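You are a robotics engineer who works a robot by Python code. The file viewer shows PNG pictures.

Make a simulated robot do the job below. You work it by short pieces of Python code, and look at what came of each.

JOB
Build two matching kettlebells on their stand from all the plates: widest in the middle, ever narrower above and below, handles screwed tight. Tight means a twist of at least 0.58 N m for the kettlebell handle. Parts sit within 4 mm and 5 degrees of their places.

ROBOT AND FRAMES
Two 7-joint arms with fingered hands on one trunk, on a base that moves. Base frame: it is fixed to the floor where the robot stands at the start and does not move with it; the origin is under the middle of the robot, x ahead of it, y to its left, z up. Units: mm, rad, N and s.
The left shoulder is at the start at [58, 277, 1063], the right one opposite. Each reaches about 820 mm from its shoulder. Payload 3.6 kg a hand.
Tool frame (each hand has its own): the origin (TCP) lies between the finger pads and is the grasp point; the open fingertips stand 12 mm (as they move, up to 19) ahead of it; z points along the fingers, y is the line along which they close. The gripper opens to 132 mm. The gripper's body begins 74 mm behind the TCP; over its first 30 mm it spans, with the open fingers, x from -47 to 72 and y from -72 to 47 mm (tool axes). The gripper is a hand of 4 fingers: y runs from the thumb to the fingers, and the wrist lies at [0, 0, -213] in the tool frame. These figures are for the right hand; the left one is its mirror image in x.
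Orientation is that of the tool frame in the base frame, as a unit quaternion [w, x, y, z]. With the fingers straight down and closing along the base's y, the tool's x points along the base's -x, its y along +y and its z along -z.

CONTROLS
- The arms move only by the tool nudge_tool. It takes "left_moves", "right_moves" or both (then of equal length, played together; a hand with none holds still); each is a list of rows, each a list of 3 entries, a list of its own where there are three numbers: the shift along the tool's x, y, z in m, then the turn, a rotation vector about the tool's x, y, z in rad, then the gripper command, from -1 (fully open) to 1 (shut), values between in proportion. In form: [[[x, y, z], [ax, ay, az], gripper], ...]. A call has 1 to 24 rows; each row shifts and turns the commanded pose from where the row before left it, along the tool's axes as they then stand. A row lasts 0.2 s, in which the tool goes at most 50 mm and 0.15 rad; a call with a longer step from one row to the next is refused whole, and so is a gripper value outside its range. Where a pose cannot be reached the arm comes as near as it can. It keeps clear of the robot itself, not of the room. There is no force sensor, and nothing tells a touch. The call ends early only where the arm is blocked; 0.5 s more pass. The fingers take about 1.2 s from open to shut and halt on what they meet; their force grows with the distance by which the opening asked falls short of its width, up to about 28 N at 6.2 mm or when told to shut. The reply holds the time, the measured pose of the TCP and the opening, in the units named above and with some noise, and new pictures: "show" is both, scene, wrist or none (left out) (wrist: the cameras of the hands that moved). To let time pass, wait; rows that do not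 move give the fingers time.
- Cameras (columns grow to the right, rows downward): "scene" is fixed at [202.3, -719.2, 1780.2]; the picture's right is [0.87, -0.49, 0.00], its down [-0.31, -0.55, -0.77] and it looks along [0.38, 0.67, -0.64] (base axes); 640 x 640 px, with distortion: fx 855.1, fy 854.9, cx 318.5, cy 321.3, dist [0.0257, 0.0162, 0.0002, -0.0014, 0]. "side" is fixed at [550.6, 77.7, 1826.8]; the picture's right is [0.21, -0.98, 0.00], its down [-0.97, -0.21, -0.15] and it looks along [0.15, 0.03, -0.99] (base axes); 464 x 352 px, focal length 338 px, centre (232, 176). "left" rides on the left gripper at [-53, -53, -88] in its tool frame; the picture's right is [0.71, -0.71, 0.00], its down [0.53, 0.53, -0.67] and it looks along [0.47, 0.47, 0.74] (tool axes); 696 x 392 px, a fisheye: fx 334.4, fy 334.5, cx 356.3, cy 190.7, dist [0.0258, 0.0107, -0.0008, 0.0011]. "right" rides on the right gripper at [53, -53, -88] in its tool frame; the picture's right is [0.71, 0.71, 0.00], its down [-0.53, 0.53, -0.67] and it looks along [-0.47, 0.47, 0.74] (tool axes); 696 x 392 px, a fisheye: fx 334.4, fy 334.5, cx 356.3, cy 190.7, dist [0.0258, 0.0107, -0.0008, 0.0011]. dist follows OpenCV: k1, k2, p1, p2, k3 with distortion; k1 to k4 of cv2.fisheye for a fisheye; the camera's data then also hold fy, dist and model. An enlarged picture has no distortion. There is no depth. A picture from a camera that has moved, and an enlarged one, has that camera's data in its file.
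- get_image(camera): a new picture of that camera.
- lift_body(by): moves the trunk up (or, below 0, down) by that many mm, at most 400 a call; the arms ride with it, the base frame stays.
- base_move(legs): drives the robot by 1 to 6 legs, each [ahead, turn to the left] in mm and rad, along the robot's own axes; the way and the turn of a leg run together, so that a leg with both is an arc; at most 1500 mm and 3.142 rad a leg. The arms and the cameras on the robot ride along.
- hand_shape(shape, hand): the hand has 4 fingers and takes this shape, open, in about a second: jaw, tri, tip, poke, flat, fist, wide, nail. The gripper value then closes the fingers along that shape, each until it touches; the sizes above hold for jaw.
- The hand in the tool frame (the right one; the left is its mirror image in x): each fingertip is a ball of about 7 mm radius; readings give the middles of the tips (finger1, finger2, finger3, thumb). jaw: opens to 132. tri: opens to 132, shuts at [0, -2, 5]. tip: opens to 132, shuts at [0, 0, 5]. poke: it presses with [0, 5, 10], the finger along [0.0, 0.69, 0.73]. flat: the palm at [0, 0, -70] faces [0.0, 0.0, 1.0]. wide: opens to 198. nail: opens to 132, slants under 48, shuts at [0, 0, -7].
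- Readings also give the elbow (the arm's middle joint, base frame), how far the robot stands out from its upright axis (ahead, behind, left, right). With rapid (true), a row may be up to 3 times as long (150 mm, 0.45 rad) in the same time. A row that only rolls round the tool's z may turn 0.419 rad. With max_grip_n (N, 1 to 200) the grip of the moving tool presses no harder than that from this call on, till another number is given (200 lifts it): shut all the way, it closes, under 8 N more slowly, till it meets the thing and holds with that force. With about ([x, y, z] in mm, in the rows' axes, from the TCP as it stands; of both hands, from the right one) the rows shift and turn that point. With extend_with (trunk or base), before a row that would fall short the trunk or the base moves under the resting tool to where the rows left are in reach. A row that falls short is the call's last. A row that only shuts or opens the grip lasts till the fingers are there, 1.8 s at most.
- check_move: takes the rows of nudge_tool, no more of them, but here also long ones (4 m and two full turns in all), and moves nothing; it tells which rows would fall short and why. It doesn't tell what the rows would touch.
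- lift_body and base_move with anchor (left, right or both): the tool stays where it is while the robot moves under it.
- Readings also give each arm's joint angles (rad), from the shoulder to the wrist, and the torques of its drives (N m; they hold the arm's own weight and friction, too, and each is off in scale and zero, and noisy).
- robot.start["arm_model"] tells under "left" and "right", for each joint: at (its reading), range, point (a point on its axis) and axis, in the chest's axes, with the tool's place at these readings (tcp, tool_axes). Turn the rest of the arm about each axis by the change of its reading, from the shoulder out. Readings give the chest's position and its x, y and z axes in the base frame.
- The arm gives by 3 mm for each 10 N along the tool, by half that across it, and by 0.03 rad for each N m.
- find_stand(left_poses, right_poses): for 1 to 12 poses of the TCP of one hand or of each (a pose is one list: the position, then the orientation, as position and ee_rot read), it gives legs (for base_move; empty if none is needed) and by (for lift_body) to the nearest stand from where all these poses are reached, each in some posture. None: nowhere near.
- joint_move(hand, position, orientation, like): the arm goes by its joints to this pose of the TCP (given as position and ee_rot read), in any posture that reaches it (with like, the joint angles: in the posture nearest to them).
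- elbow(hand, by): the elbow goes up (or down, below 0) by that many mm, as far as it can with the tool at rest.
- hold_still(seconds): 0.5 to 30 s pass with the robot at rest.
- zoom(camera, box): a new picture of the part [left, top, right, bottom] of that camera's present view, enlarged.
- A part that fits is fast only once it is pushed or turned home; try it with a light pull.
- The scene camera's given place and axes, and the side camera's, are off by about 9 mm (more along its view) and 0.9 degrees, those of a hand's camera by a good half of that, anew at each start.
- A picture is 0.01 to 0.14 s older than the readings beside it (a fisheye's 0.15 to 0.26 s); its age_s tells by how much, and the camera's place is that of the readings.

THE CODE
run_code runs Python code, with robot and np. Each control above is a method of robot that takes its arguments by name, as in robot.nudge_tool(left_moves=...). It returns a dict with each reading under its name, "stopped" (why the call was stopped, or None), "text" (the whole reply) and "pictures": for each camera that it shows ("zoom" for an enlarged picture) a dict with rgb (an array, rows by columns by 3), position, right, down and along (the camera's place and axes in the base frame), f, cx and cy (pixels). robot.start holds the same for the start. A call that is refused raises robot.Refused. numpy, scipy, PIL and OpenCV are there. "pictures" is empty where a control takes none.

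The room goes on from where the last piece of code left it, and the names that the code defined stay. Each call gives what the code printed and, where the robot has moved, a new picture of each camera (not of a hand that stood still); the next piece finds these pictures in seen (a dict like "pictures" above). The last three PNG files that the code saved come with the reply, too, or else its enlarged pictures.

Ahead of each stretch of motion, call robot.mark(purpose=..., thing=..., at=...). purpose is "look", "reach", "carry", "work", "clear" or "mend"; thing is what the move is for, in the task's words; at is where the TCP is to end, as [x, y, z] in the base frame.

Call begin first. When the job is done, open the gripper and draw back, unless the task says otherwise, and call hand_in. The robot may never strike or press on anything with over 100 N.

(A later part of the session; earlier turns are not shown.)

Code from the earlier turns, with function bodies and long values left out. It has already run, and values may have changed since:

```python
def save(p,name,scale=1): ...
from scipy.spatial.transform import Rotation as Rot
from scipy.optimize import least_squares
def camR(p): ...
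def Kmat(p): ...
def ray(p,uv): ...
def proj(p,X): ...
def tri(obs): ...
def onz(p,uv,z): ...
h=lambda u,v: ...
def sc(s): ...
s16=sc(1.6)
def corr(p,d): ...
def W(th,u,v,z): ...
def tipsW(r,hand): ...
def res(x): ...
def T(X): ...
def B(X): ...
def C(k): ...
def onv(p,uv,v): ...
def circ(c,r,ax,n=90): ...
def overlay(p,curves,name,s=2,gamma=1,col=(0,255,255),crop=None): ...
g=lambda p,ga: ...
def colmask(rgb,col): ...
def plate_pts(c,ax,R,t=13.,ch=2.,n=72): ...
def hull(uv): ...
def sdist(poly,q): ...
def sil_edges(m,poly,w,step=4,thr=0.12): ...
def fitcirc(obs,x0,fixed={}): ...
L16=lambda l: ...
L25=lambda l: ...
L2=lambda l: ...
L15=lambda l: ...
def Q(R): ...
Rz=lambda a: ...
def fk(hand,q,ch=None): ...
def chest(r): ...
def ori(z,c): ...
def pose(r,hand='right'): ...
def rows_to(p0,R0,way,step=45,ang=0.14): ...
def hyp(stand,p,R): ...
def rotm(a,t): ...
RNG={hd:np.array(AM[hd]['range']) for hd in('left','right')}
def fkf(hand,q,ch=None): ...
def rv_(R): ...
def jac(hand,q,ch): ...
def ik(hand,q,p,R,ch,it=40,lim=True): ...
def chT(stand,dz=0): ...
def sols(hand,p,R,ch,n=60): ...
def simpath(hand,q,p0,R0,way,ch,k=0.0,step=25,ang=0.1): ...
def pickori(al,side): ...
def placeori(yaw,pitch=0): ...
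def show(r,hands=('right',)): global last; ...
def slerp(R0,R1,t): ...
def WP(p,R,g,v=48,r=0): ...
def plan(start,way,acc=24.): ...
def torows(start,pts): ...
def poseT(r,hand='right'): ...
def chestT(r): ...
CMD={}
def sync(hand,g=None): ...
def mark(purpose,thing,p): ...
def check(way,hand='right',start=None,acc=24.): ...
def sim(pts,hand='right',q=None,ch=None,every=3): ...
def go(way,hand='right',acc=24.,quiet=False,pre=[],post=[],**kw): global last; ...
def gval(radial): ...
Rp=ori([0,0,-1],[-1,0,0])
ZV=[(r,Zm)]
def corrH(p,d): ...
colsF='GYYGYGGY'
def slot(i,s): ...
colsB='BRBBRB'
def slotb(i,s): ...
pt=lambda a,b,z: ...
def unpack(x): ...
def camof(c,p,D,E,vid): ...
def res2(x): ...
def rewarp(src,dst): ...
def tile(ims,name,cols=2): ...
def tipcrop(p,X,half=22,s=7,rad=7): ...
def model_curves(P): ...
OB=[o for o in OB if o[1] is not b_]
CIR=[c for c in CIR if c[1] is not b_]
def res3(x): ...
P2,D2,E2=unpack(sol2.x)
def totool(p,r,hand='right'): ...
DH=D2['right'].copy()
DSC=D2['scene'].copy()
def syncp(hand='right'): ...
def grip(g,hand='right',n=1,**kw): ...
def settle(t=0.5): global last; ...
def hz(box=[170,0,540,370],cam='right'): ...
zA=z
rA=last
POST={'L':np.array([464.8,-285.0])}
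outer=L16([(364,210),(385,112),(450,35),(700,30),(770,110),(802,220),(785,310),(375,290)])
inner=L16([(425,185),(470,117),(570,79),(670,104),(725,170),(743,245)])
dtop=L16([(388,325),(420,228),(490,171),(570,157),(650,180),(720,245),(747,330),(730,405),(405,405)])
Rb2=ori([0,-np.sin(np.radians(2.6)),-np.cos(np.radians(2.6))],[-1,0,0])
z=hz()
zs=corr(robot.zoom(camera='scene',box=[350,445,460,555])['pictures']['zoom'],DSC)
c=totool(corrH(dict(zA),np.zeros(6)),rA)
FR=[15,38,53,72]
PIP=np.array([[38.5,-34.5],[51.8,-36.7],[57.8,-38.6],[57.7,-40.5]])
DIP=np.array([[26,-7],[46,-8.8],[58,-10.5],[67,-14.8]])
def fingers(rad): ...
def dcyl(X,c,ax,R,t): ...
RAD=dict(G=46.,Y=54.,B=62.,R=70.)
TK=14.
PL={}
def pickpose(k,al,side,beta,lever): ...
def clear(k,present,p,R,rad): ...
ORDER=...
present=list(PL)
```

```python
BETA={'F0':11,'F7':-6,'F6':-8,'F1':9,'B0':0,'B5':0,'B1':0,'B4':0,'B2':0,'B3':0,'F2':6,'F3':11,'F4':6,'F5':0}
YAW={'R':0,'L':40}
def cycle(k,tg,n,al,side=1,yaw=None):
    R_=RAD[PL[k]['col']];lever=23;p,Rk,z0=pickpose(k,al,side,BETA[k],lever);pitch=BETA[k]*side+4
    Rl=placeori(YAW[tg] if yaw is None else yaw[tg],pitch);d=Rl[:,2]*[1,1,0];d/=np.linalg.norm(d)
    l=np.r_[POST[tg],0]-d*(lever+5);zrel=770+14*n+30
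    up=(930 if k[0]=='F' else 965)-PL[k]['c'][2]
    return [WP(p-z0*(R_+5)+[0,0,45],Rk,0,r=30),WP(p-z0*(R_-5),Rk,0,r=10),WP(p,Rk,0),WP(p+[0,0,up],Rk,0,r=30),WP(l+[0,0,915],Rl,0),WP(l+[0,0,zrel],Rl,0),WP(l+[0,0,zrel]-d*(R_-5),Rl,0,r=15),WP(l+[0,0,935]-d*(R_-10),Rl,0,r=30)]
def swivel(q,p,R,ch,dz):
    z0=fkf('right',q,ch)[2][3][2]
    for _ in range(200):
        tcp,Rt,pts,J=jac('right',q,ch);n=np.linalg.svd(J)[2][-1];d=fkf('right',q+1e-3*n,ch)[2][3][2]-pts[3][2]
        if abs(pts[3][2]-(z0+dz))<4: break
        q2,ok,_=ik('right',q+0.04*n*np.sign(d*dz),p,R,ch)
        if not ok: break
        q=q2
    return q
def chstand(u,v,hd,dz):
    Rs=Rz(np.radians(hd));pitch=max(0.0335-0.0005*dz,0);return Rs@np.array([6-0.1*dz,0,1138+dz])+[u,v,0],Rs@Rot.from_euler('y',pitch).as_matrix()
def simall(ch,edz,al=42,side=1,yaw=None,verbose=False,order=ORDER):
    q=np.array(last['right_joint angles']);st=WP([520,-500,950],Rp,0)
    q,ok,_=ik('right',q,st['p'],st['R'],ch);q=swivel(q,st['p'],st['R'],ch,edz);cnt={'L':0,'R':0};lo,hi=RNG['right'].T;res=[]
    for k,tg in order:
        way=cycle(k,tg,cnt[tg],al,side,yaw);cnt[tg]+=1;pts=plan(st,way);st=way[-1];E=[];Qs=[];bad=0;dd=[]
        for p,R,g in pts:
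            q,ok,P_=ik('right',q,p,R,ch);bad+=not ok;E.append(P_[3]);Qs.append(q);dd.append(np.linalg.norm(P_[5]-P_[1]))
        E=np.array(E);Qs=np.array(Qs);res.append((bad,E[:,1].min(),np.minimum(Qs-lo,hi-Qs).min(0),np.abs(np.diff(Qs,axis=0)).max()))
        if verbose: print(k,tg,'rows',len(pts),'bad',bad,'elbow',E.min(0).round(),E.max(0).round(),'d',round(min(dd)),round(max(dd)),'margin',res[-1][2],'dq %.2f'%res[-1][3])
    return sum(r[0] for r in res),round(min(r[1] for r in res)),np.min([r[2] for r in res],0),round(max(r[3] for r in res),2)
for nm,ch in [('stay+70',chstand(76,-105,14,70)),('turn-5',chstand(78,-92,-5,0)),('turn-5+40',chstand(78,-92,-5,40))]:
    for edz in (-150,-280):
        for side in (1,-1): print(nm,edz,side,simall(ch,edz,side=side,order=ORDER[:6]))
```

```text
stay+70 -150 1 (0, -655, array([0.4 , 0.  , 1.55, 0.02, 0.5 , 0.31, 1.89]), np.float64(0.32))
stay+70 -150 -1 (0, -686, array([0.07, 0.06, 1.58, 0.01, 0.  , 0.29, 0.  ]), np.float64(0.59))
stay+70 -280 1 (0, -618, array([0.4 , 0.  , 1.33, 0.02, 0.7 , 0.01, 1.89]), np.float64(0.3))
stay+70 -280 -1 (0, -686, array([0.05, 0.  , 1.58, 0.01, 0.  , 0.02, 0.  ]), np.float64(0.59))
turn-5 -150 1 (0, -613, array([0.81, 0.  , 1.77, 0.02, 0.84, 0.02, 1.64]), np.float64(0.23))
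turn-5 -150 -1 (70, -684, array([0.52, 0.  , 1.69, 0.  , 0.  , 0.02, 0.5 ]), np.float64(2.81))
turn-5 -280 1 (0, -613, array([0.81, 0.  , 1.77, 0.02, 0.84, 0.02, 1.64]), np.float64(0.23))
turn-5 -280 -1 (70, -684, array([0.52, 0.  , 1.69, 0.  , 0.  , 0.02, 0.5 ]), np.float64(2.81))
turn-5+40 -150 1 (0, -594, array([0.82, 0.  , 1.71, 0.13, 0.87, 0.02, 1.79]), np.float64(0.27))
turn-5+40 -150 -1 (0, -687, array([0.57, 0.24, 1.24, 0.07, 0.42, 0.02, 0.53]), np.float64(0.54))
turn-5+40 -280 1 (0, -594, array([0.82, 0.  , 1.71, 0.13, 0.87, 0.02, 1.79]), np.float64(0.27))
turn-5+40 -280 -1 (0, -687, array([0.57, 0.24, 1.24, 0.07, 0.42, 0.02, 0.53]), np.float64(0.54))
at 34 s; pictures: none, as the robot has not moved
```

```python
for nm,ch,edz in [('stay+110',chstand(76,-105,14,110),-120),('turn0+60',chstand(78,-95,0,60),-120),('turn0+60',chstand(78,-95,0,60),-10)]:
    print(nm,edz);print(simall(ch,edz,side=1,verbose=True))
```

```text
stay+110 -120
F0 R rows 36 bad 0 elbow [  -7. -661.  948.] [ 274. -353. 1175.] d 371 533 margin [0.54 0.18 1.76 0.5  0.33 0.48 1.89] dq 0.26
F7 R rows 37 bad 0 elbow [ -51. -416.  953.] [ 214. -242. 1010.] d 291 463 margin [0.36 0.   1.86 0.18 0.46 0.63 1.86] dq 0.53
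F6 L rows 36 bad 0 elbow [ -58. -429.  953.] [ 216. -252. 1019.] d 285 457 margin [0.32 0.   1.92 0.16 0.83 0.57 1.83] dq 0.50
F1 L rows 33 bad 0 elbow [  18. -473.  939.] [ 216. -294.  975.] d 318 504 margin [0.62 0.02 1.85 0.29 0.94 0.51 2.13] dq 0.23
B0 R rows 37 bad 0 elbow [  11. -478.  939.] [ 343. -302. 1013.] d 363 514 margin [0.62 0.01 1.51 0.47 0.79 0.63 2.04] dq 0.24
B5 L rows 36 bad 0 elbow [  12. -322.  954.] [ 341. -240. 1021.] d 314 528 margin [0.61 0.   1.63 0.27 0.95 0.61 2.04] dq 0.25
B1 R rows 35 bad 0 elbow [  -2. -454.  939.] [ 349. -307. 1008.] d 334 502 margin [0.56 0.02 1.6  0.35 0.75 0.64 1.98] dq 0.24
B4 L rows 35 bad 0 elbow [  -1. -331.  941.] [ 352. -275. 1007.] d 311 510 margin [0.57 0.   1.68 0.26 0.9  0.58 2.04] dq 0.26
B2 R rows 35 bad 0 elbow [   0. -411.  936.] [ 348. -307.  998.] d 332 507 margin [0.57 0.03 1.62 0.34 0.78 0.59 1.98] dq 0.22
B3 L rows 35 bad 0 elbow [   2. -361.  936.] [ 348. -284.  997.] d 326 510 margin [0.58 0.   1.69 0.32 0.91 0.56 2.05] dq 0.23
F2 R rows 33 bad 0 elbow [  18. -430.  938.] [ 218. -304.  976.] d 313 451 margin [0.62 0.02 1.54 0.27 0.72 0.57 2.17] dq 0.17
F3 R rows 33 bad 0 elbow [  25. -394.  936.] [ 221. -302.  972.] d 326 453 margin [0.68 0.01 1.49 0.32 0.68 0.55 2.24] dq 0.18
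F4 L rows 33 bad 0 elbow [  26. -320.  943.] [ 225. -278.  974.] d 305 442 margin [0.66 0.   1.53 0.24 0.76 0.49 2.34] dq 0.21
F5 L rows 32 bad 0 elbow [  23. -316.  946.] [ 216. -278.  976.] d 305 416 margin [0.64 0.   1.92 0.24 1.09 0.54 2.17] dq 0.20
(0, -661, array([0.32, 0.  , 1.49, 0.16, 0.33, 0.48, 1.83]), np.float64(0.53))
turn0+60 -120
F0 R rows 36 bad 0 elbow [  -5. -620.  891.] [ 265. -324. 1083.] d 373 496 margin [0.73 0.18 1.79 0.51 0.67 0.15 2.03] dq 0.21
F7 R rows 37 bad 0 elbow [ -21. -338.  897.] [ 228. -245.  944.] d 291 473 margin [0.68 0.   1.84 0.18 0.88 0.51 1.88] dq 0.27
F6 L rows 36 bad 0 elbow [ -19. -328.  899.] [ 232. -250.  941.] d 278 463 margin [0.68 0.   1.92 0.13 1.43 0.46 1.89] dq 0.19
F1 L rows 33 bad 0 elbow [  32. -474.  886.] [ 231. -270.  931.] d 310 475 margin [0.82 0.01 1.97 0.26 1.12 0.46 1.95] dq 0.20
B0 R rows 37 bad 0 elbow [   5. -475.  886.] [ 342. -286. 1015.] d 332 544 margin [0.76 0.06 1.7  0.34 1.04 0.6  1.97] dq 0.26
B5 L rows 36 bad 0 elbow [   8. -300.  897.] [ 347. -258. 1021.] d 308 560 margin [0.77 0.   1.79 0.25 1.26 0.56 1.92] dq 0.25
B1 R rows 35 bad 0 elbow [ -15. -454.  886.] [ 347. -293. 1011.] d 329 535 margin [0.69 0.09 1.77 0.33 1.02 0.57 1.91] dq 0.25
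B4 L rows 35 bad 0 elbow [ -12. -344.  889.] [ 355. -268. 1012.] d 306 544 margin [0.7  0.   1.85 0.24 1.23 0.56 1.94] dq 0.26
B2 R rows 35 bad 0 elbow [ -12. -421.  886.] [ 347. -292. 1001.] d 328 538 margin [0.7  0.08 1.81 0.32 1.07 0.59 1.9 ] dq 0.22
B3 L rows 35 bad 0 elbow [  -9. -384.  886.] [ 350. -268. 1002.] d 319 542 margin [0.71 0.   1.86 0.29 1.24 0.55 1.92] dq 0.22
F2 R rows 33 bad 0 elbow [  20. -444.  886.] [ 233. -289.  923.] d 319 430 margin [0.81 0.07 1.7  0.29 0.99 0.47 2.05] dq 0.16
F3 R rows 33 bad 0 elbow [  20. -414.  886.] [ 235. -292.  918.] d 329 432 margin [0.82 0.06 1.66 0.33 0.93 0.46 2.15] dq 0.15
F4 L rows 33 bad 0 elbow [  29. -349.  889.] [ 242. -268.  921.] d 312 421 margin [0.81 0.   1.71 0.26 1.04 0.39 2.18] dq 0.18
F5 L rows 32 bad 0 elbow [  30. -335.  891.] [ 239. -267.  922.] d 312 435 margin [0.82 0.   2.05 0.26 1.29 0.41 2.03] dq 0.17
(0, -620, array([0.68, 0.  , 1.66, 0.13, 0.67, 0.15, 1.88]), np.float64(0.27))
turn0+60 -10
F0 R rows 36 bad 0 elbow [ -73. -680.  942.] [ 269. -529. 1196.] d 377 498 margin [0.5  0.95 1.54 0.53 1.29 0.58 0.68] dq 0.24
F7 R rows 37 bad 0 elbow [ -93. -585.  887.] [ 279. -340. 1034.] d 290 472 margin [0.38 0.38 2.02 0.18 1.47 0.34 0.85] dq 0.36
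F6 L rows 36 bad 29 elbow [ -95. -661. 1017.] [ 334. -553. 1351.] d 268 340 margin [0.   0.   0.35 0.1  0.   0.68 0.97] dq 2.69
F1 L rows 33 bad 33 elbow [ 274. -586. 1333.] [ 282. -575. 1339.] d 273 406 margin [0.   0.   2.01 0.11 0.   0.61 0.94] dq 0.58
B0 R rows 37 bad 28 elbow [ 178. -680. 1081.] [ 283. -574. 1339.] d 280 465 margin [0.   0.   0.5  0.14 0.   0.26 1.  ] dq 2.03
B5 L rows 36 bad 11 elbow [ 163. -679. 1026.] [ 426.  -97. 1385.] d 280 533 margin [0.   0.   0.   0.14 0.   0.38 0.  ] dq 3.27
B1 R rows 35 bad 7 elbow [ 142. -686. 1085.] [ 420. -447. 1334.] d 323 534 margin [1.05 1.01 0.   0.31 1.09 0.4  0.  ] dq 0.48
B4 L rows 35 bad 7 elbow [ 140. -686. 1022.] [ 430. -354. 1345.] d 299 525 margin [0.95 0.71 0.   0.21 0.84 0.49 0.  ] dq 0.31
B2 R rows 35 bad 7 elbow [ 144. -684. 1100.] [ 427. -418. 1340.] d 322 530 margin [1.02 0.91 0.   0.3  1.03 0.35 0.  ] dq 0.41
B3 L rows 35 bad 7 elbow [ 119. -684. 1027.] [ 430. -388. 1345.] d 313 530 margin [0.99 0.82 0.   0.27 0.8  0.45 0.  ] dq 0.33
F2 R rows 33 bad 0 elbow [ 122. -681. 1097.] [ 389. -523. 1337.] d 313 427 margin [1.06 1.05 0.   0.27 0.97 0.22 0.  ] dq 0.38
F3 R rows 33 bad 0 elbow [ 178. -677. 1091.] [ 392. -521. 1325.] d 323 429 margin [1.11 1.06 0.09 0.31 1.4  0.23 0.  ] dq 0.22
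F4 L rows 33 bad 0 elbow [ 180. -675. 1049.] [ 413. -465. 1348.] d 305 418 margin [1.01 1.09 0.1  0.23 0.96 0.29 0.  ] dq 0.25
F5 L rows 32 bad 0 elbow [ 201. -665. 1094.] [ 427. -393. 1354.] d 303 432 margin [0.96 0.89 0.08 0.23 1.06 0.87 0.  ] dq 0.28
(129, -686, array([0.  , 0.  , 0.  , 0.1 , 0.  , 0.22, 0.  ]), np.float64(3.27))
at 34 s; pictures: none, as the robot has not moved
```

```python
c=CMD['right']['p'].copy();mark('clear','kettlebell base',[461,-535,950])
r=go([],pre=[(c+[0,0,1.5],Rb2,0.6),(c+[0,0,2.4],Rb2,gval(32)),(c+[0,0,2.4],Rb2,gval(32))])
if r['right_grip_width']>38:
    r=robot.lift_body(by=100);show(r);p,R=poseT(r);print(np.degrees(rv_(R@Rb2.T)),r['chest position'],r['chest axes'])
    CMD['right']['p']=p;CMD['right']['R']=slerp(Rb2,R,0.5);sync('left')
    k='F0';pk,Rk,z0=pickpose(k,42,1,BETA[k],23)
    way=[WP(pk-z0*62+[0,0,8],Rk,gval(26))];sim(check(way))
```

```text
t=36.1 stopped=None base=[126.2, -28.4, 0.966]
 right T=[ 460.73 -535.5   850.5 ] z=[ 0.   -0.05 -1.  ] grip=50.7 q=[0.73, 1.932, -1.262, 2.183, 1.517, -0.96, -0.033] elbow=[ 268. -655. 1238.]
   tips=[[33.0, 0.2, 4.9], [0.2, 32.4, 4.6], [-31.4, 0.2, 5.1], [-0.2, -31.9, 4.9]] tau=[4.1, 9.22, 4.44, -0.56, 0.01, -0.04, -0.03]
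 extra: {"right joints allow a turn about the tool's z of": [2.967, -2.967]}
   rows 3 err [1.23 1.3  0.1 ] [-0.23 -0.17  0.12]
t=38.0 stopped=None base=[126.2, -28.4, 0.966]
 right T=[ 459.94 -535.33  948.5 ] z=[ 0.   -0.05 -1.  ] grip=50.7 q=[0.494, 1.913, -1.021, 2.166, 1.534, -0.983, -0.038] elbow=[ 265. -659. 1333.]
   tips=[[33.0, 0.2, 4.9], [0.2, 32.4, 4.6], [-31.4, 0.2, 5.1], [-0.2, -31.9, 4.9]] tau=[4.98, 10.78, 4.74, 0.11, 0.11, -0.17, -0.05]
[-0.15 -0.08  0.24] [128.7, -29.3, 1239.0] [[0.5706, 0.8212, -0.0088], [-0.8212, 0.5706, 0.0001], [0.005, 0.0072, 1.0]]
14 rows: every row is in reach
   0 True [ 463. -534.  946.] [ 0.49  1.9  -1.03  2.15  1.54 -0.95 -0.01] elbow [ 266. -661. 1327.] d 337
   3 True [ 489. -522.  928.] [ 0.45  1.88 -1.06  2.08  1.58 -0.7   0.23] elbow [ 267. -662. 1320.] d 353
   6 True [ 517. -510.  909.] [ 0.39  1.83 -1.09  2.05  1.46 -0.44  0.63] elbow [ 271. -665. 1305.] d 362
   9 True [ 545. -498.  890.] [ 0.23  1.73 -0.99  2.03  0.82 -0.29  1.53] elbow [ 273. -669. 1272.] d 368
   12 True [ 571. -487.  872.] [-0.06  1.51 -0.64  1.99  0.33 -0.43  2.14] elbow [ 252. -675. 1202.] d 376
   13 True [ 574. -485.  870.] [-0.08  1.47 -0.61  1.99  0.3  -0.45  2.17] elbow [ 249. -674. 1191.] d 377
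at 38 s; pictures: scene, right, left, side
```

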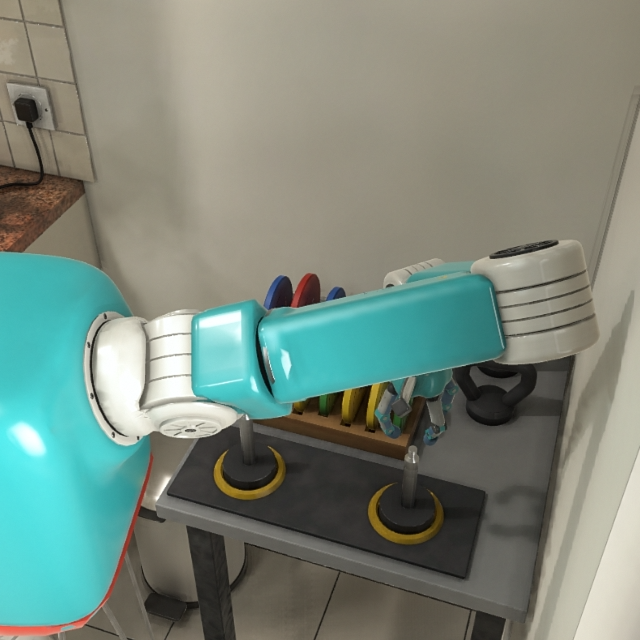

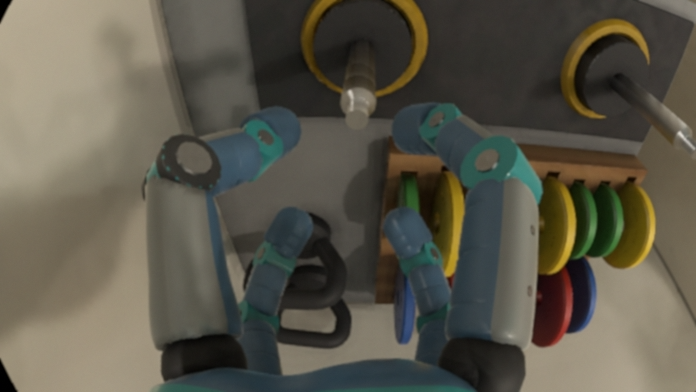

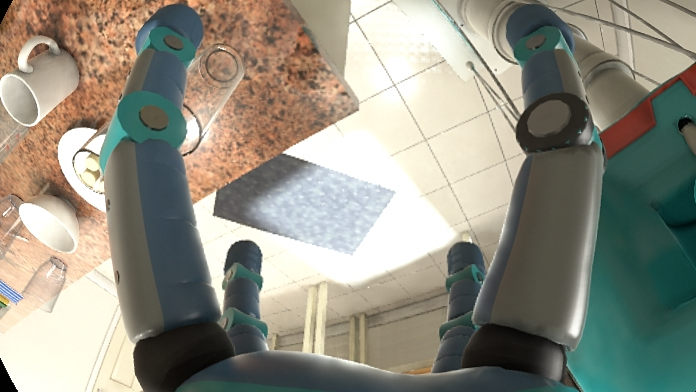

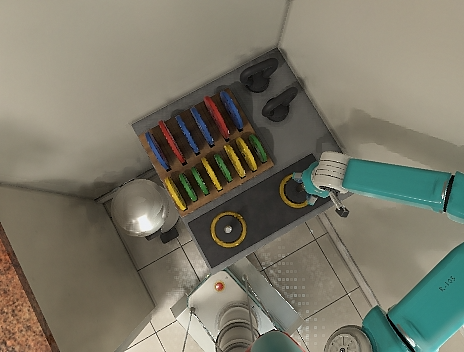

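```python
PRESENT=list(PL);STACK={'L':[],'R':[]};HAND={'H1':np.array([724.3,-613.4]),'H2':np.array([842.6,-607.5])}
ez=np.array([0,0,1.]);ey=np.array([0,1.,0])
def dbox(X,lo,hi):
    d=np.maximum(np.array(lo)-X,X-np.array(hi));return np.linalg.norm(np.maximum(d,0),axis=1)+np.minimum(d.max(1),0)
def envd(X,skip=()):
    o={'wall':X[:,1]+737,'back':925-X[:,0],'table':dbox(X,[362.5,-726,712],[914,-172,742.5]),'mat':dbox(X,[384,-637,742],[542,-182,750.3]),'rack':dbox(X,[567,-506,742],[859,-178,773.7])}
    for t in 'LR':
        c=POST[t];o['post'+t]=np.minimum(dcyl(X,np.r_[c,820],ez,10,104),dcyl(X,np.r_[c,880],ez,6,20))
        d=np.minimum(dcyl(X,np.r_[c,760.3],ez,40,20),dcyl(X,np.r_[c,754],ez,53,8))
        for n,cn in enumerate(STACK[t]): d=np.minimum(d,dcyl(X,np.r_[c,777.3+14*n],ez,RAD[cn],14))
        o['stack'+t]=d
    for k in PRESENT: o[k]=dcyl(X,PL[k]['c'],ey,RAD[PL[k]['col']],13)
    for k,c in HAND.items(): o[k]=dbox(X,[c[0]-22,c[1]-66,742],[c[0]+22,c[1]+66,862])
    return {k:v for k,v in o.items() if k not in skip}
def grad(g): return 7+(1-g)/2*66
def sweep(pts,hand='right',q=None,ch=None,rad=None,held=None,skip=(),skipheld=(),verbose=True):
    "held=(centre in tool, normal in tool, R)"
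    q=np.array(last[hand+'_joint angles']) if q is None else q;ch=ch or chestT(last);best={};bad=0;ev=0;lo,hi=RNG[hand].T;mg=np.full(7,9.)
    def upd(tag,o,rs,i):
        for k,v in o.items():
            m=float((v-rs).min())
            if m<best.get((tag,k),(1e9,))[0]: best[(tag,k)]=(m,i)
    for i,(p,R,g) in enumerate(pts):
        q,ok,P_=ik(hand,q,p,R,ch);bad+=not ok;ax=fkf(hand,q,ch)[3];mg=np.minimum(mg,np.minimum(q-lo,hi-q))
        X,rs=fingers(rad if rad else grad(g))
        if hand=='left': X=X*[-1,1,1]
        upd('hand',envd(p+X@R.T,skip),rs,i)
        A=np.vstack([np.linspace(P_[1],P_[3],6)[:-1],np.linspace(P_[3],P_[5],8)[1:]]);upd('arm',envd(A),50,i)
        ev=min(ev,P_[3][1]-52*np.sqrt(1-ax[3][1]**2)-45*abs(ax[3][1]))
        if held: upd('plate',envd(p+np.vstack([circ(held[0]+s*6*held[1],held[2],held[1],24) for s in(-1,1)])@R.T,skipheld),0,i)
    b=sorted(best.items(),key=lambda kv:kv[1][0])[:6]
    if verbose: print('  sweep bad',bad,'elbow edge v',round(ev),'end elbow',P_[3].round(),'jmargin',mg.min().round(2),int(mg.argmin())+1,' '.join('%s-%s:%.0f@%d'%(k[0],k[1],v[0],v[1]) for k,v in b))
    return q,bad,ev,b
AL={'F':33,'B':40}
k='F0';pk,Rk,z0=pickpose(k,33,1,BETA[k],23);pre=WP(pk-z0*62+[0,0,8],Rk,gval(26))
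q0=np.array(last['right_joint angles']);ch=chestT(last);c=CMD['right']
sweep(plan(c,[pre]))
def elbowscan(q,p,R,total):
    for _ in range(int(abs(total)/30)):
        q=swivel(q,p,R,ch,np.sign(total)*30);f=fkf('right',q,ch);print('   ',f[2][3].round(),round(f[2][3][1]-52*np.sqrt(1-f[3][3][1]**2)-45*abs(f[3][3][1])),q)
    return q
q1=elbowscan(ik('right',q0,c['p'],c['R'],ch)[0],c['p'],c['R'],-270);sweep(plan(c,[pre]),q=q1)
mid=WP([540,-470,925],slerp(c['R'],Rk,.5),0);qm=sweep(plan(c,[mid]))[0];q1=elbowscan(qm,mid['p'],mid['R'],-270);sweep(plan(mid,[pre]),q=q1)
```

```text
sweep bad 0 elbow edge v -728 end elbow [ 285. -666. 1226.] jmargin 0.37 4 hand-postR:18@4 hand-F1:32@12 hand-F0:37@12 arm-wall:39@7 hand-F2:60@12 hand-rack:81@12
    [ 252. -671. 1301.] -734 [-0.27  1.8  -0.18  2.12  1.51 -1.1  -0.04]
    [ 240. -679. 1271.] -738 [-0.34  1.69 -0.04  2.11  1.45 -1.22 -0.06]
    [ 231. -682. 1245.] -738 [-0.34  1.59  0.03  2.11  1.41 -1.32 -0.07]
    [ 224. -683. 1217.] -736 [-0.33  1.5   0.08  2.12  1.36 -1.42 -0.09]
    [ 217. -681. 1189.] -739 [-0.31  1.4   0.12  2.12  1.31 -1.52 -0.12]
    [ 213. -676. 1161.] -737 [-0.28  1.3   0.16  2.12  1.26 -1.63 -0.14]
    [ 209. -668. 1134.] -732 [-0.25  1.21  0.2   2.12  1.21 -1.72 -0.18]
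    [ 208. -657. 1108.] -723 [-0.22  1.11  0.24  2.12  1.15 -1.82 -0.22]
    [ 208. -640. 1077.] -708 [-0.18  1.    0.29  2.12  1.07 -1.93 -0.28]
  sweep bad 0 elbow edge v -706 end elbow [ 202. -495.  953.] jmargin 0.08 6 hand-postR:18@4 hand-F1:32@12 hand-F0:37@12 hand-F2:60@12 arm-wall:65@0 hand-rack:81@12
  sweep bad 0 elbow edge v -726 end elbow [ 294. -661. 1278.] jmargin 0.36 4 hand-postR:32@3 arm-wall:45@2 hand-F1:78@7 hand-F0:92@7 hand-F2:94@7 hand-F3:124@7
    [ 281. -668. 1250.] -727 [ 0.19  1.64 -0.61  2.02  1.41 -0.85  0.72]
    [ 269. -671. 1220.] -726 [ 0.03  1.54 -0.38  2.01  1.37 -0.96  0.69]
    [ 258. -671. 1189.] -726 [-0.04  1.43 -0.23  2.01  1.32 -1.08  0.66]
    [ 250. -667. 1159.] -727 [-0.08  1.33 -0.12  2.01  1.27 -1.19  0.62]
    [ 242. -658. 1128.] -722 [-0.09  1.21 -0.03  2.01  1.21 -1.31  0.58]
    [ 237. -646. 1097.] -712 [-0.09  1.1   0.05  2.01  1.15 -1.42  0.53]
    [ 234. -629. 1067.] -697 [-0.07  0.98  0.13  2.01  1.09 -1.54  0.48]
    [ 233. -608. 1040.] -677 [-0.05  0.86  0.2   2.01  1.02 -1.65  0.41]
    [ 235. -579. 1012.] -647 [-0.02  0.73  0.28  2.01  0.92 -1.77  0.33]
  sweep bad 0 elbow edge v -644 end elbow [ 199. -507.  957.] jmargin 0.26 6 hand-F1:32@7 hand-F0:37@7 hand-postR:55@7 hand-F2:60@7 hand-rack:81@7 hand-H1:100@7
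at 38 s; pictures: none, as the robot has not moved
```

```python
def elbowedge(q): f=fkf('right',q,ch);return f[2][3][1]-52*np.sqrt(1-f[3][3][1]**2)-45*abs(f[3][3][1])
print('now',elbowedge(q0))
for p_,t in [([560,-420,935],.5),([575,-440,925],.5),([590,-460,920],.3),([560,-400,940],.6),([580,-420,930],.6)]:
    mid=WP(p_,slerp(c['R'],Rk,t),0);qm=sweep(plan(c,[mid]))[0];w=0;q=qm
    for _ in range(10): q=swivel(q,mid['p'],mid['R'],ch,-30);w=min(w,elbowedge(q))
    print(p_,t,'worst in swing',round(w),'elbow',fkf('right',qm,ch)[2][3].round(),'->',fkf('right',q,ch)[2][3].round(),q);sweep(plan(mid,[pre]),q=q)
```

```text
now -725.5465582659824
  sweep bad 0 elbow edge v -726 end elbow [ 321. -650. 1248.] jmargin 0.36 4 hand-postR:41@2 arm-wall:46@0 hand-F1:77@7 hand-F2:79@7 hand-F0:94@7 hand-F4:105@7
[560, -420, 935] 0.5 worst in swing -709 elbow [ 321. -650. 1248.] -> [ 277. -491.  971.] [ 0.18  0.44  0.34  2.02  0.63 -2.01  0.23]
  sweep bad 0 elbow edge v -550 end elbow [ 221. -439.  938.] jmargin 0.02 6 hand-F1:32@7 hand-F0:37@7 hand-F2:55@5 hand-postR:55@7 hand-rack:81@7 hand-F3:91@3
  sweep bad 0 elbow edge v -726 end elbow [ 322. -650. 1244.] jmargin 0.37 4 hand-postR:36@2 arm-wall:46@0 hand-F1:66@7 hand-F2:72@7 hand-F0:76@7 hand-F3:96@7
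[575, -440, 925] 0.5 worst in swing -709 elbow [ 322. -650. 1244.] -> [ 285. -475.  968.] [ 0.22  0.38  0.42  1.93  0.55 -2.01  0.08]
  sweep bad 0 elbow edge v -532 end elbow [ 232. -413.  936.] jmargin 0.02 6 hand-F1:32@7 hand-F0:37@7 hand-F2:54@4 hand-postR:55@7 hand-rack:81@7 hand-F3:90@2
  sweep bad 0 elbow edge v -726 end elbow [ 340. -639. 1229.] jmargin 0.39 4 hand-postR:36@1 arm-wall:46@0 hand-F1:56@4 hand-F2:66@4 hand-F0:67@4 hand-F3:96@4
[590, -460, 920] 0.3 worst in swing -696 elbow [ 340. -639. 1229.] -> [ 310. -508.  995.] [ 0.27  0.54  0.31  1.77  0.62 -2.01 -0.15]
  sweep bad 0 elbow edge v -569 end elbow [ 229. -420.  937.] jmargin 0.01 6 hand-F1:32@9 hand-F0:37@9 hand-F2:54@5 hand-postR:55@9 hand-rack:81@9 hand-F3:92@3
  sweep bad 0 elbow edge v -726 end elbow [ 322. -649. 1244.] jmargin 0.36 4 hand-postR:44@2 arm-wall:46@0 hand-F1:82@8 hand-F2:85@8 hand-F4:101@8 hand-F0:104@8
[560, -400, 940] 0.6 worst in swing -709 elbow [ 322. -649. 1244.] -> [ 271. -474.  962.] [ 0.17  0.37  0.33  2.08  0.59 -1.98  0.38]
  sweep bad 0 elbow edge v -532 end elbow [ 219. -444.  939.] jmargin 0.05 6 hand-F1:32@6 hand-F0:37@6 hand-F2:54@4 hand-postR:55@6 hand-rack:81@6 hand-F3:88@3
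  sweep bad 0 elbow edge v -726 end elbow [ 324. -648. 1240.] jmargin 0.36 4 hand-postR:39@2 arm-wall:46@0 hand-F1:64@8 hand-F2:73@8 hand-F0:81@8 hand-F4:94@8
[580, -420, 930] 0.6 worst in swing -707 elbow [ 324. -648. 1240.] -> [ 286. -439.  957.] [ 0.25  0.27  0.47  1.98  0.44 -2.01  0.16]
  sweep bad 0 elbow edge v -494 end elbow [ 238. -402.  936.] jmargin 0.02 6 hand-F1:32@6 hand-F0:37@6 hand-F2:53@3 hand-postR:55@6 hand-rack:81@6 hand-F3:86@2
at 38 s; pictures: none, as the robot has not moved
```

```python
mark('reach','green plate',pk)
mid=WP([590,-462,920],slerp(c['R'],Rk,.3),gval(26));check([mid]);r=go([mid])
if r['stopped'] is None:
    r=robot.elbow(hand='right',by=-190);show(r);print(r['stopped'],poseT(r)[0]-CMD['right']['p'])
    pts=check([pre]);sweep(pts)
```

```text
5 rows: every row is in reach
t=39.4 stopped=None base=[126.2, -28.5, 0.966]
 right T=[ 593.18 -463.01  924.7 ] z=[ 0.12  0.12 -0.99] grip=37.1 q=[0.627, 1.491, -0.915, 1.782, 1.503, -1.087, 0.339] elbow=[ 338. -642. 1228.]
   tips=[[24.5, 0.3, 5.2], [-0.1, 24.8, 4.6], [-25.2, 0.7, 5.0], [-0.2, -24.9, 4.5]] tau=[7.86, 10.51, 5.87, 0.16, -0.04, 0.19, 0.02]
 extra: {"right joints allow a turn about the tool's z of": [2.618, -3.316]}
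   rows 5 err [ 3.18 -1.01  4.7 ] [-0.04  0.19 -0.18]
t=41.4 stopped=None base=[126.2, -28.4, 0.966]
 right T=[ 591.08 -463.43  924.2 ] z=[ 0.12  0.12 -0.99] grip=37.7 q=[0.229, 0.789, 0.115, 1.759, 0.897, -1.84, 0.049] elbow=[ 308. -568. 1036.]
   tips=[[26.0, -0.2, 5.5], [-0.1, 24.8, 4.6], [-25.2, 0.7, 5.0], [-0.2, -25.9, 4.6]] tau=[8.02, 9.26, 3.85, 3.3, 0.02, 0.16, 0.09]
None [ 1.08 -1.43  4.2 ]
10 rows: every row is in reach
  sweep bad 0 elbow edge v -633 end elbow [ 201. -498.  954.] jmargin 0.19 6 hand-F1:32@9 hand-F0:37@9 hand-postR:55@9 hand-F2:57@5 hand-rack:81@9 hand-F3:97@4
at 41 s; pictures: scene, right, side
```

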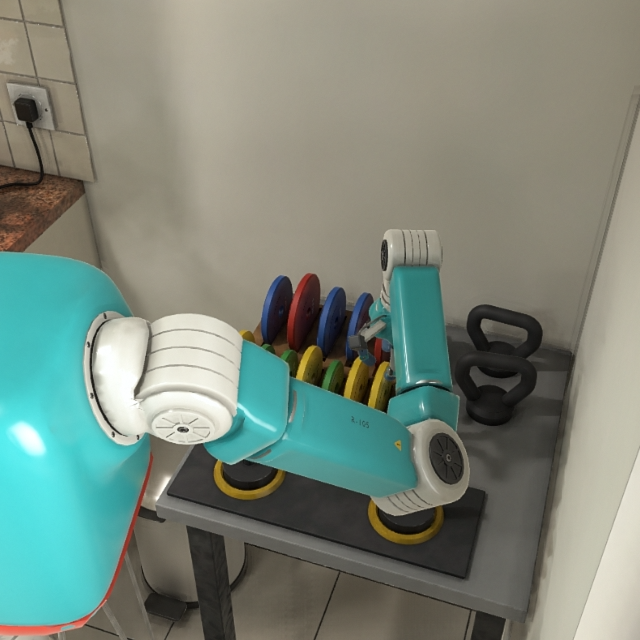

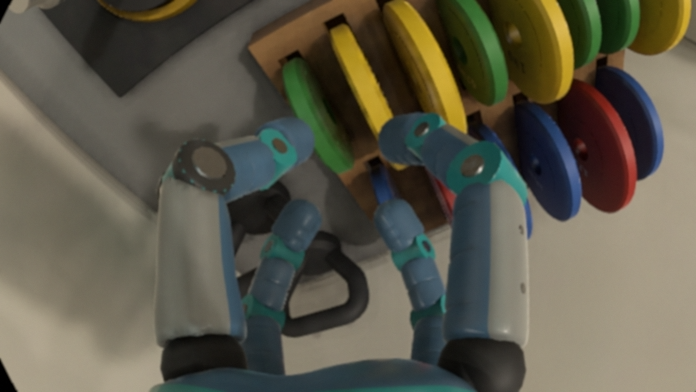

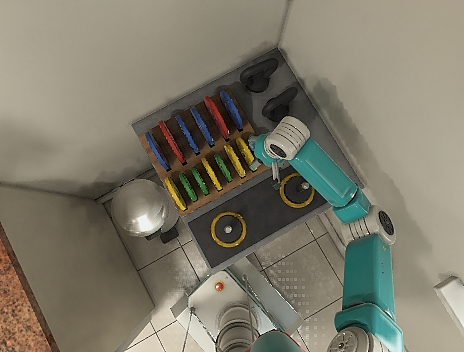

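```python
def fsync(hand='right',k=0.7,kr=0.3):
    p,R=poseT(last,hand);CMD[hand]['p']=CMD[hand]['p']+k*(p-CMD[hand]['p']);CMD[hand]['R']=slerp(CMD[hand]['R'],R,kr)
fsync(k=.8)
r=go([dict(pre,v=40)]);show(settle())
def rackcurves(keys):
    cur=[]
    for j in keys:
        R_=RAD[PL[j]['col']]
        for s in(-1,1): cur+=[B(circ(PL[j]['c']+s*4.5*ey,R_,ey,72))]
        cur+=[B(circ(PL[j]['c']+7*ey,13,ey,24))]
    return cur
z=hz();ZV.append((last,z));overlay(z,rackcurves(['F0','F1'])+model_curves(P2)[:28],'a.png',1.6,0.7)
```

```text
t=44.0 stopped=None base=[126.2, -28.4, 0.966]
 right T=[ 585.38 -487.18  876.9 ] z=[ 0.54  0.19 -0.82] grip=37.7 q=[-0.079, 0.442, 0.417, 1.93, 0.674, -1.415, 0.763] elbow=[ 196. -516.  961.]
   tips=[[26.0, -0.2, 5.5], [-0.1, 24.8, 4.6], [-25.2, 0.7, 5.0], [-0.2, -25.9, 4.6]] tau=[3.97, 6.51, 2.9, 3.97, 0.17, 0.4, -0.04]
 extra: {"right joints allow a turn about the tool's z of": [4.189, -6.283]}
   rows 11 err [ 0.34 -1.72 -2.  ] [ 0.17 -0.04 -0.06]
t=44.5 stopped=None base=[126.2, -28.4, 0.966]
 right T=[ 585.23 -487.04  876.8 ] z=[ 0.53  0.19 -0.82] grip=37.7 q=[-0.077, 0.442, 0.417, 1.93, 0.674, -1.415, 0.763] elbow=[ 196. -516.  961.]
   tips=[[26.0, -0.2, 5.5], [-0.1, 24.8, 4.6], [-25.2, 0.7, 5.0], [-0.2, -25.9, 4.6]] tau=[4.33, 7.16, 2.65, 4.29, 0.12, 0.31, -0.06]
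at 45 s; pictures: scene, right, side, a.png
```

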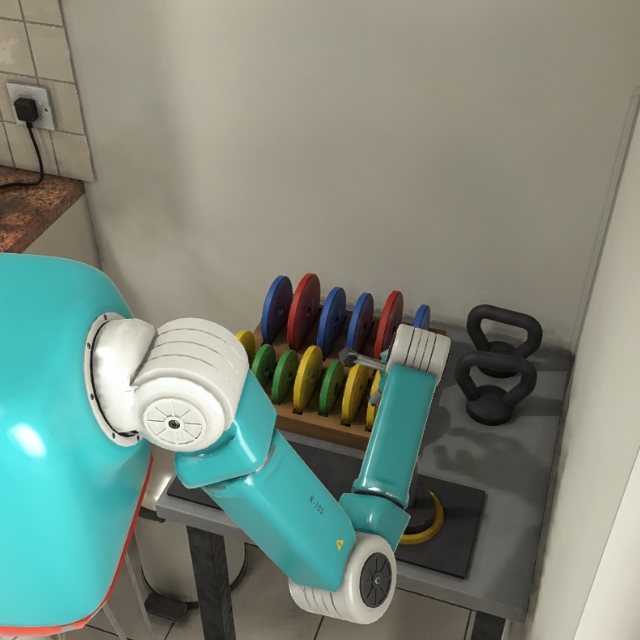

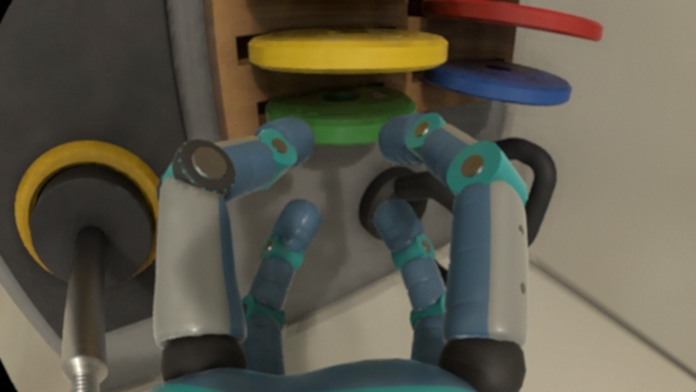

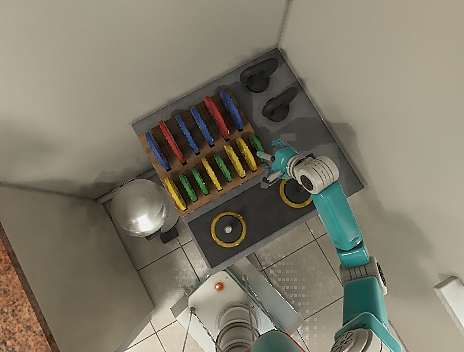

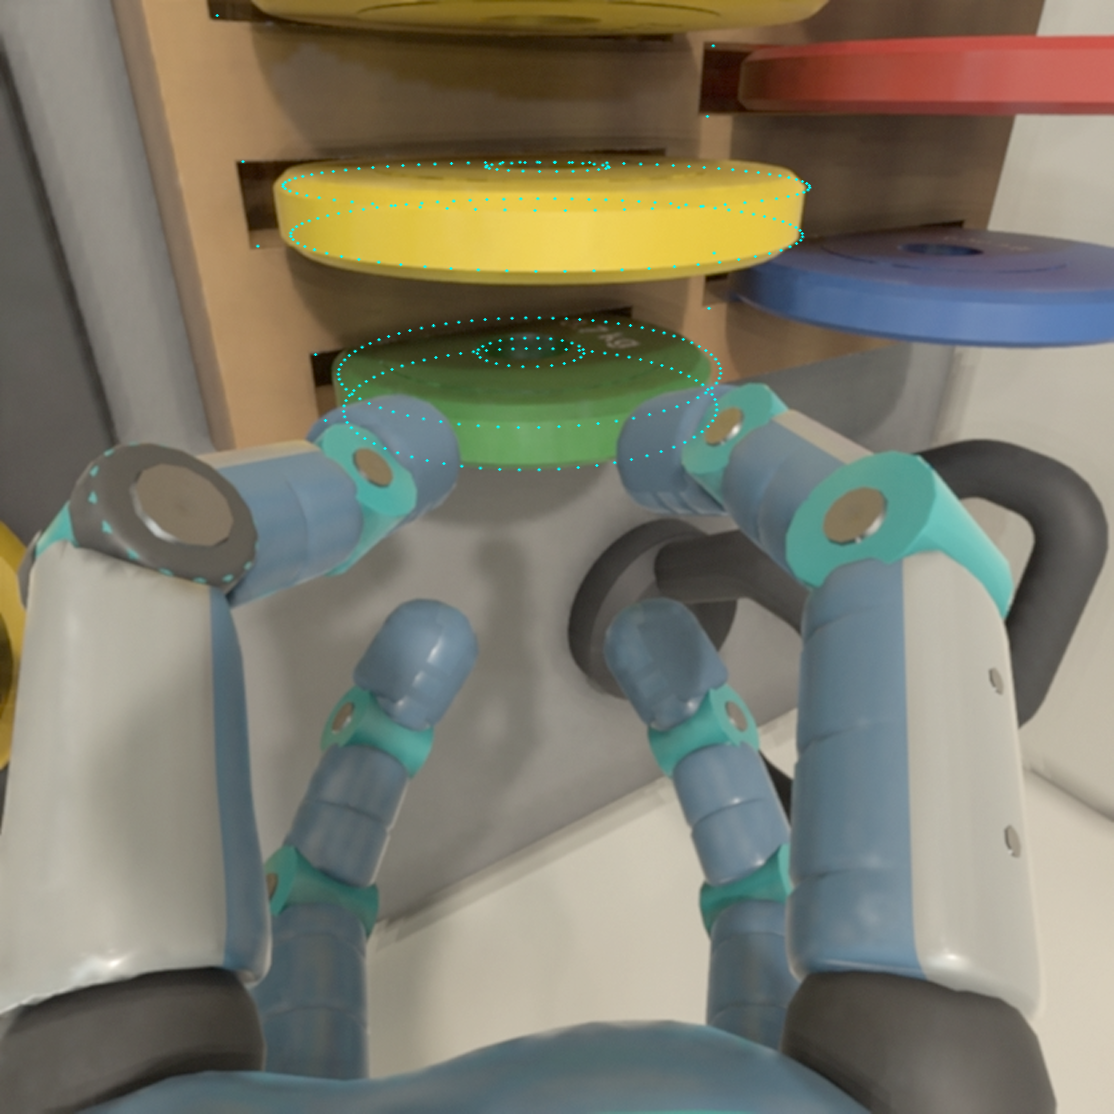

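```python
for i,(r_,z_) in enumerate(ZV): print(i,r_['clock'],T(r_['right_position']),z_['f'])
def rawcam(z):
    "undo corrH(z,DH)"
    q=dict(z);R=camR(z)@Rot.from_rotvec(DH[:3]).as_matrix().T;q['right'],q['down'],q['along']=R.T;q['position']=z['position']-R@DH[3:];return q
RAW={i:(z_ if i<3 else rawcam(z_)) for i,(r_,z_) in enumerate(ZV)}
zwide=rawcam(hz([0,100,260,392]));overlay(corrH(zwide,DH),[circ(B(np.r_[POST['R'],zz]),rad,ez,40) for zz,rad in((770.3,40),(770.3,10),(870,10),(889,6),(750.3,55.5))],'a.png',1.6,0.7)
```

```text
0 8.7 [ 515.85 -374.37 1016.9 ] 506.0
1 10.6 [ 610.66 -559.88  938.2 ] 506.0
2 11.1 [ 610.86 -559.66  938.2 ] 506.0
3 15.1 [ 613.19 -561.7   840.8 ] 506.0
4 18.4 [ 463.87 -285.38  869.  ] 506.0
5 18.4 [ 463.87 -285.38  869.  ] 335.5
6 19.8 [ 464.7  -283.99  849.6 ] 506.0
7 25.2 [ 617.66 -665.5   918.6 ] 506.0
8 26.5 [ 614.69 -662.36  841.  ] 506.0
9 32.2 [ 466.56 -531.44  868.4 ] 506.0
10 34.2 [ 460.96 -534.77  850.4 ] 506.0
11 44.5 [ 585.23 -487.04  876.8 ] 506.0
at 45 s; pictures: a.png
```

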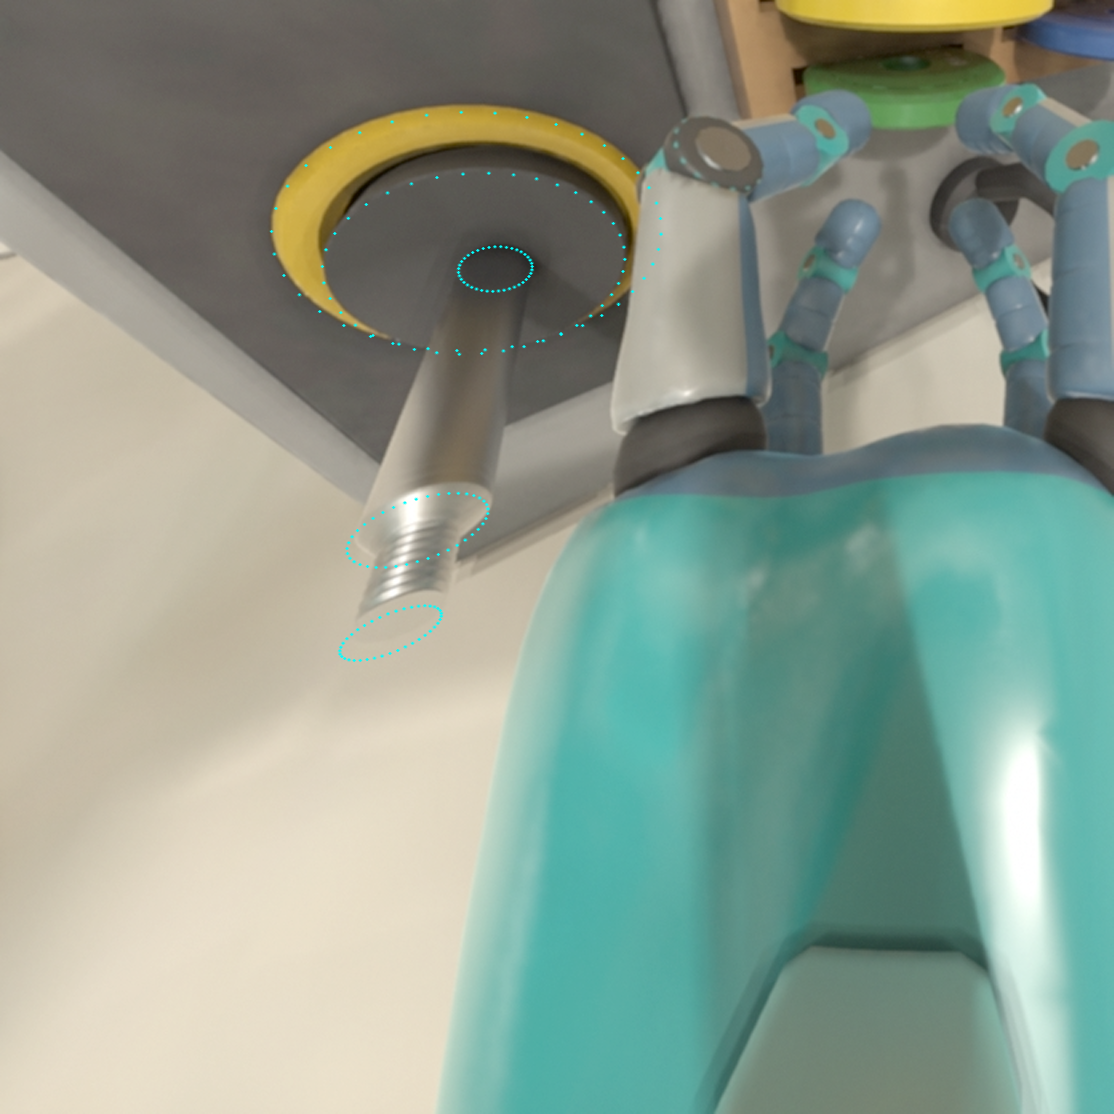

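```python
RAW[12]=zwide
OB0=[o for o in OB if not(o[0]=='right' and o[3](P2)==(P2['pBu'],P2['pBv'],P2['zp']-20))];CIR0=list(CIR)
OBn=[];CIRn=[]
def add(i,vid,lst,sg=0.45):
    for uv,f in lst: OBn.append(('right',RAW[i],s16(*uv),f,sg,vid))
def addc(i,vid,pts,f): CIRn.append(('right',RAW[i],L16(pts),f,vid))
ring=lambda s:(lambda P:(P['gu'],P['gv'+s],P['zm']+0.3,P['gR']))
add(3,3,[((858,127),pt('ru0','rv0','zr')),((813,90),pt('ru0','rv0','zt')),((897,247),slot(0,-1)),((982,247),slot(0,1))])
addc(3,3,[(0,168),(100,176),(200,232),(262,310),(276,400),(245,470),(160,505),(80,492)],lambda P:(P['pBu'],P['pBv'],P['zt']+19.5,39.8))
add(4,4,[((53,647),slot(2,-1)),((101,647),slot(2,1)),((623,846),slotb(4,1))]);addc(4,4,[(338,235),(360,135),(430,52),(550,14),(680,55),(750,140),(771,240),(750,325),(348,300)],ring('L'))
addc(5,4,[(291,840),(315,790),(375,772),(470,797),(560,850),(640,930),(674,1005),(650,1055),(590,1070)],ring('R'))
add(6,5,[((11,690),slot(2,-1)),((62,690),slot(2,1)),((330,709),slot(3,1)),((614,886),slotb(4,1)),((493,895),slotb(3,1))]);addc(6,5,[(311,260),(335,160),(420,62),(545,27),(670,60),(750,150),(776,260),(755,360),(335,365)],ring('L'))
add(7,6,[((566,449),lambda P:(P['pBu'],P['pBv'],P['zp']))],0.6);addc(7,6,[(461,200),(485,125),(540,75),(700,120),(736,215),(710,300),(650,348),(500,320)],lambda P:(P['pBu'],P['pBv'],P['zt']+19.5,39.8))
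add(8,7,[((498,824),lambda P:(P['pBu'],P['pBv'],P['zp']))],0.6);addc(8,7,[(391,325),(420,238),(490,183),(570,168),(660,190),(730,260),(747,315),(690,472),(610,501),(480,482)],lambda P:(P['pBu'],P['pBv'],P['zt']+19.5,39.8))
add(9,8,[((948,666),slot(2,-1)),((1001,669),slot(2,1))]);addc(9,8,[(364,210),(385,112),(450,35),(700,30),(770,110),(802,220),(785,310),(375,290)],ring('R'))
add(10,9,[((1007,711),slot(2,1))]);addc(10,9,[(344,270),(370,160),(450,80),(575,43),(700,85),(780,175),(806,270),(785,365),(370,380)],ring('R'))
add(11,10,[((238,162),slot(1,1)),((250,248),slot(1,-1)),((311,354),slot(0,1)),((703,46),slotb(1,1)),((699,113),slotb(1,-1)),((210,19),slot(2,-1))])
addc(12,10,[(272,230),(300,165),(370,123),(470,105),(570,122),(630,158)],ring('R'));addc(12,10,[(324,260),(350,208),(410,179),(490,169),(560,185),(615,225),(624,265),(590,315),(390,337)],lambda P:(P['qRu'],P['qRv'],P['zm']+19.5,39.8))
add(12,10,[((397,620),lambda P:(P['qRu'],P['qRv'],P['zp']+P['zm']-P['zt']))],1.0)
OB=OB0+OBn;CIR=CIR0+CIRn
X0=dict(P2);X0.update(qRu=464,qRv=-535);NM=list(X0);NV=11
ESIG=np.array([[.0015]*3+[.5]*3]*NV);ESIG[1]=[.005]*3+[1.5]*3;ESIG[7]=[.003]*3+[.8]*3
def res4(x):
    P,D,E=unpack(x);r=res3(x)
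    cA=totool(corrH(RAW[4],D['right']),ZV[4][0]);sh=tri_=None
    # gripped post: its axis passes through the middle of the four tips
    a=cA['position']+ray(cA,s16(544,800))*((-39.5+0-cA['position'][2]+ (880.5-P['zp']))/ray(cA,s16(544,800))[2])
    return np.r_[r,(P['zm']-P['zt']-8.3)/0.5,(a[0]+a[1]-0.45)/1.414/0.6]
sol3=least_squares(res4,np.r_[[X0[n] for n in NM],D2['scene'],D2['side'],D2['right'],np.zeros(6*NV)],loss='soft_l1',x_scale='jac',max_nfev=25);P3,D3,E3=unpack(sol3.x)
print({k:round(float(v),4 if k=='th' else 1) for k,v in P3.items()});print({c:(np.degrees(d[:3]),d[3:]) for c,d in D3.items()});print(np.c_[np.degrees(E3[:,:3]),E3[:,3:]]);rr=res4(sol3.x);print(np.sqrt(np.mean(rr**2)),np.sort(np.abs(rr))[-12:],rr[-2:])
cov=np.linalg.inv(sol3.jac.T@sol3.jac);print(np.sqrt(np.diag(cov))[len(NM)+12:len(NM)+18]*[57,57,57,1,1,1])
```

```text
{'th': 0.722, 'zt': 743.1, 'tu0': 362.5, 'tu1': 913.5, 'tv0': -726.4, 'tv1': -172.8, 'zm': 748.0, 'mu0': 383.9, 'mu1': 541.1, 'mv0': -637.8, 'mv1': -182.2, 'zr': 774.6, 'ru0': 566.1, 'ru1': 857.7, 'rv0': -506.3, 'rv1': -178.7, 'gu': 463.9, 'gvL': -284.5, 'gvR': -534.0, 'zg': 749.7, 'pAu': 611.8, 'pAv': -561.0, 'pBu': 616.1, 'pBv': -663.3, 'zp': 882.2, 'sv0': -485.0, 'sp': 40.7, 'sw': 16.3, 'suG': 586.8, 'suY': 577.7, 'suB': 710.6, 'suR': 702.7, 'bv0': -472.4, 'bp': 51.9, 'gR': 55.8, 'qRu': 463.4, 'qRv': -535.9}
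{'scene': (array([-0.23,  0.21, -0.33]), array([-4.57,  1.56, -6.22])), 'side': (array([ 0.01,  0.35, -0.08]), array([ -0.07,   4.61, -10.36])), 'right': (array([0.39, 0.8 , 0.04]), array([ 2.13, -2.04, -5.77]))}
[[-0.15 -0.32 -0.05 -0.31  0.35 -0.05]
 [ 0.25 -0.16 -0.07 -1.6   0.99  1.54]
 [-0.03  0.14 -0.06 -0.02 -0.96  0.81]
 [ 0.03  0.02  0.06  0.08  0.13 -0.32]
 [ 0.04  0.01 -0.03 -0.02  0.05 -0.2 ]
 [-0.03 -0.03 -0.03 -0.79  0.04  0.02]
 [ 0.11  0.04  0.    0.69 -1.05  0.06]
 [ 0.44  0.07  0.02  0.11  0.73 -1.15]
 [ 0.03 -0.01 -0.01  0.18 -0.21  0.7 ]
 [-0.05  0.03  0.04  0.17  0.28 -0.23]
 [-0.02 -0.04  0.16 -0.26  0.   -0.13]]
10.293136504412825 [  3.69   3.73   3.91   3.94   4.1    4.42   6.64   7.34 104.56 106.31 114.31 116.09] [-6.64 -0.84]
[0.1  0.1  0.08 0.51 0.7  1.08]
at 45 s; pictures: none, as the robot has not moved
```

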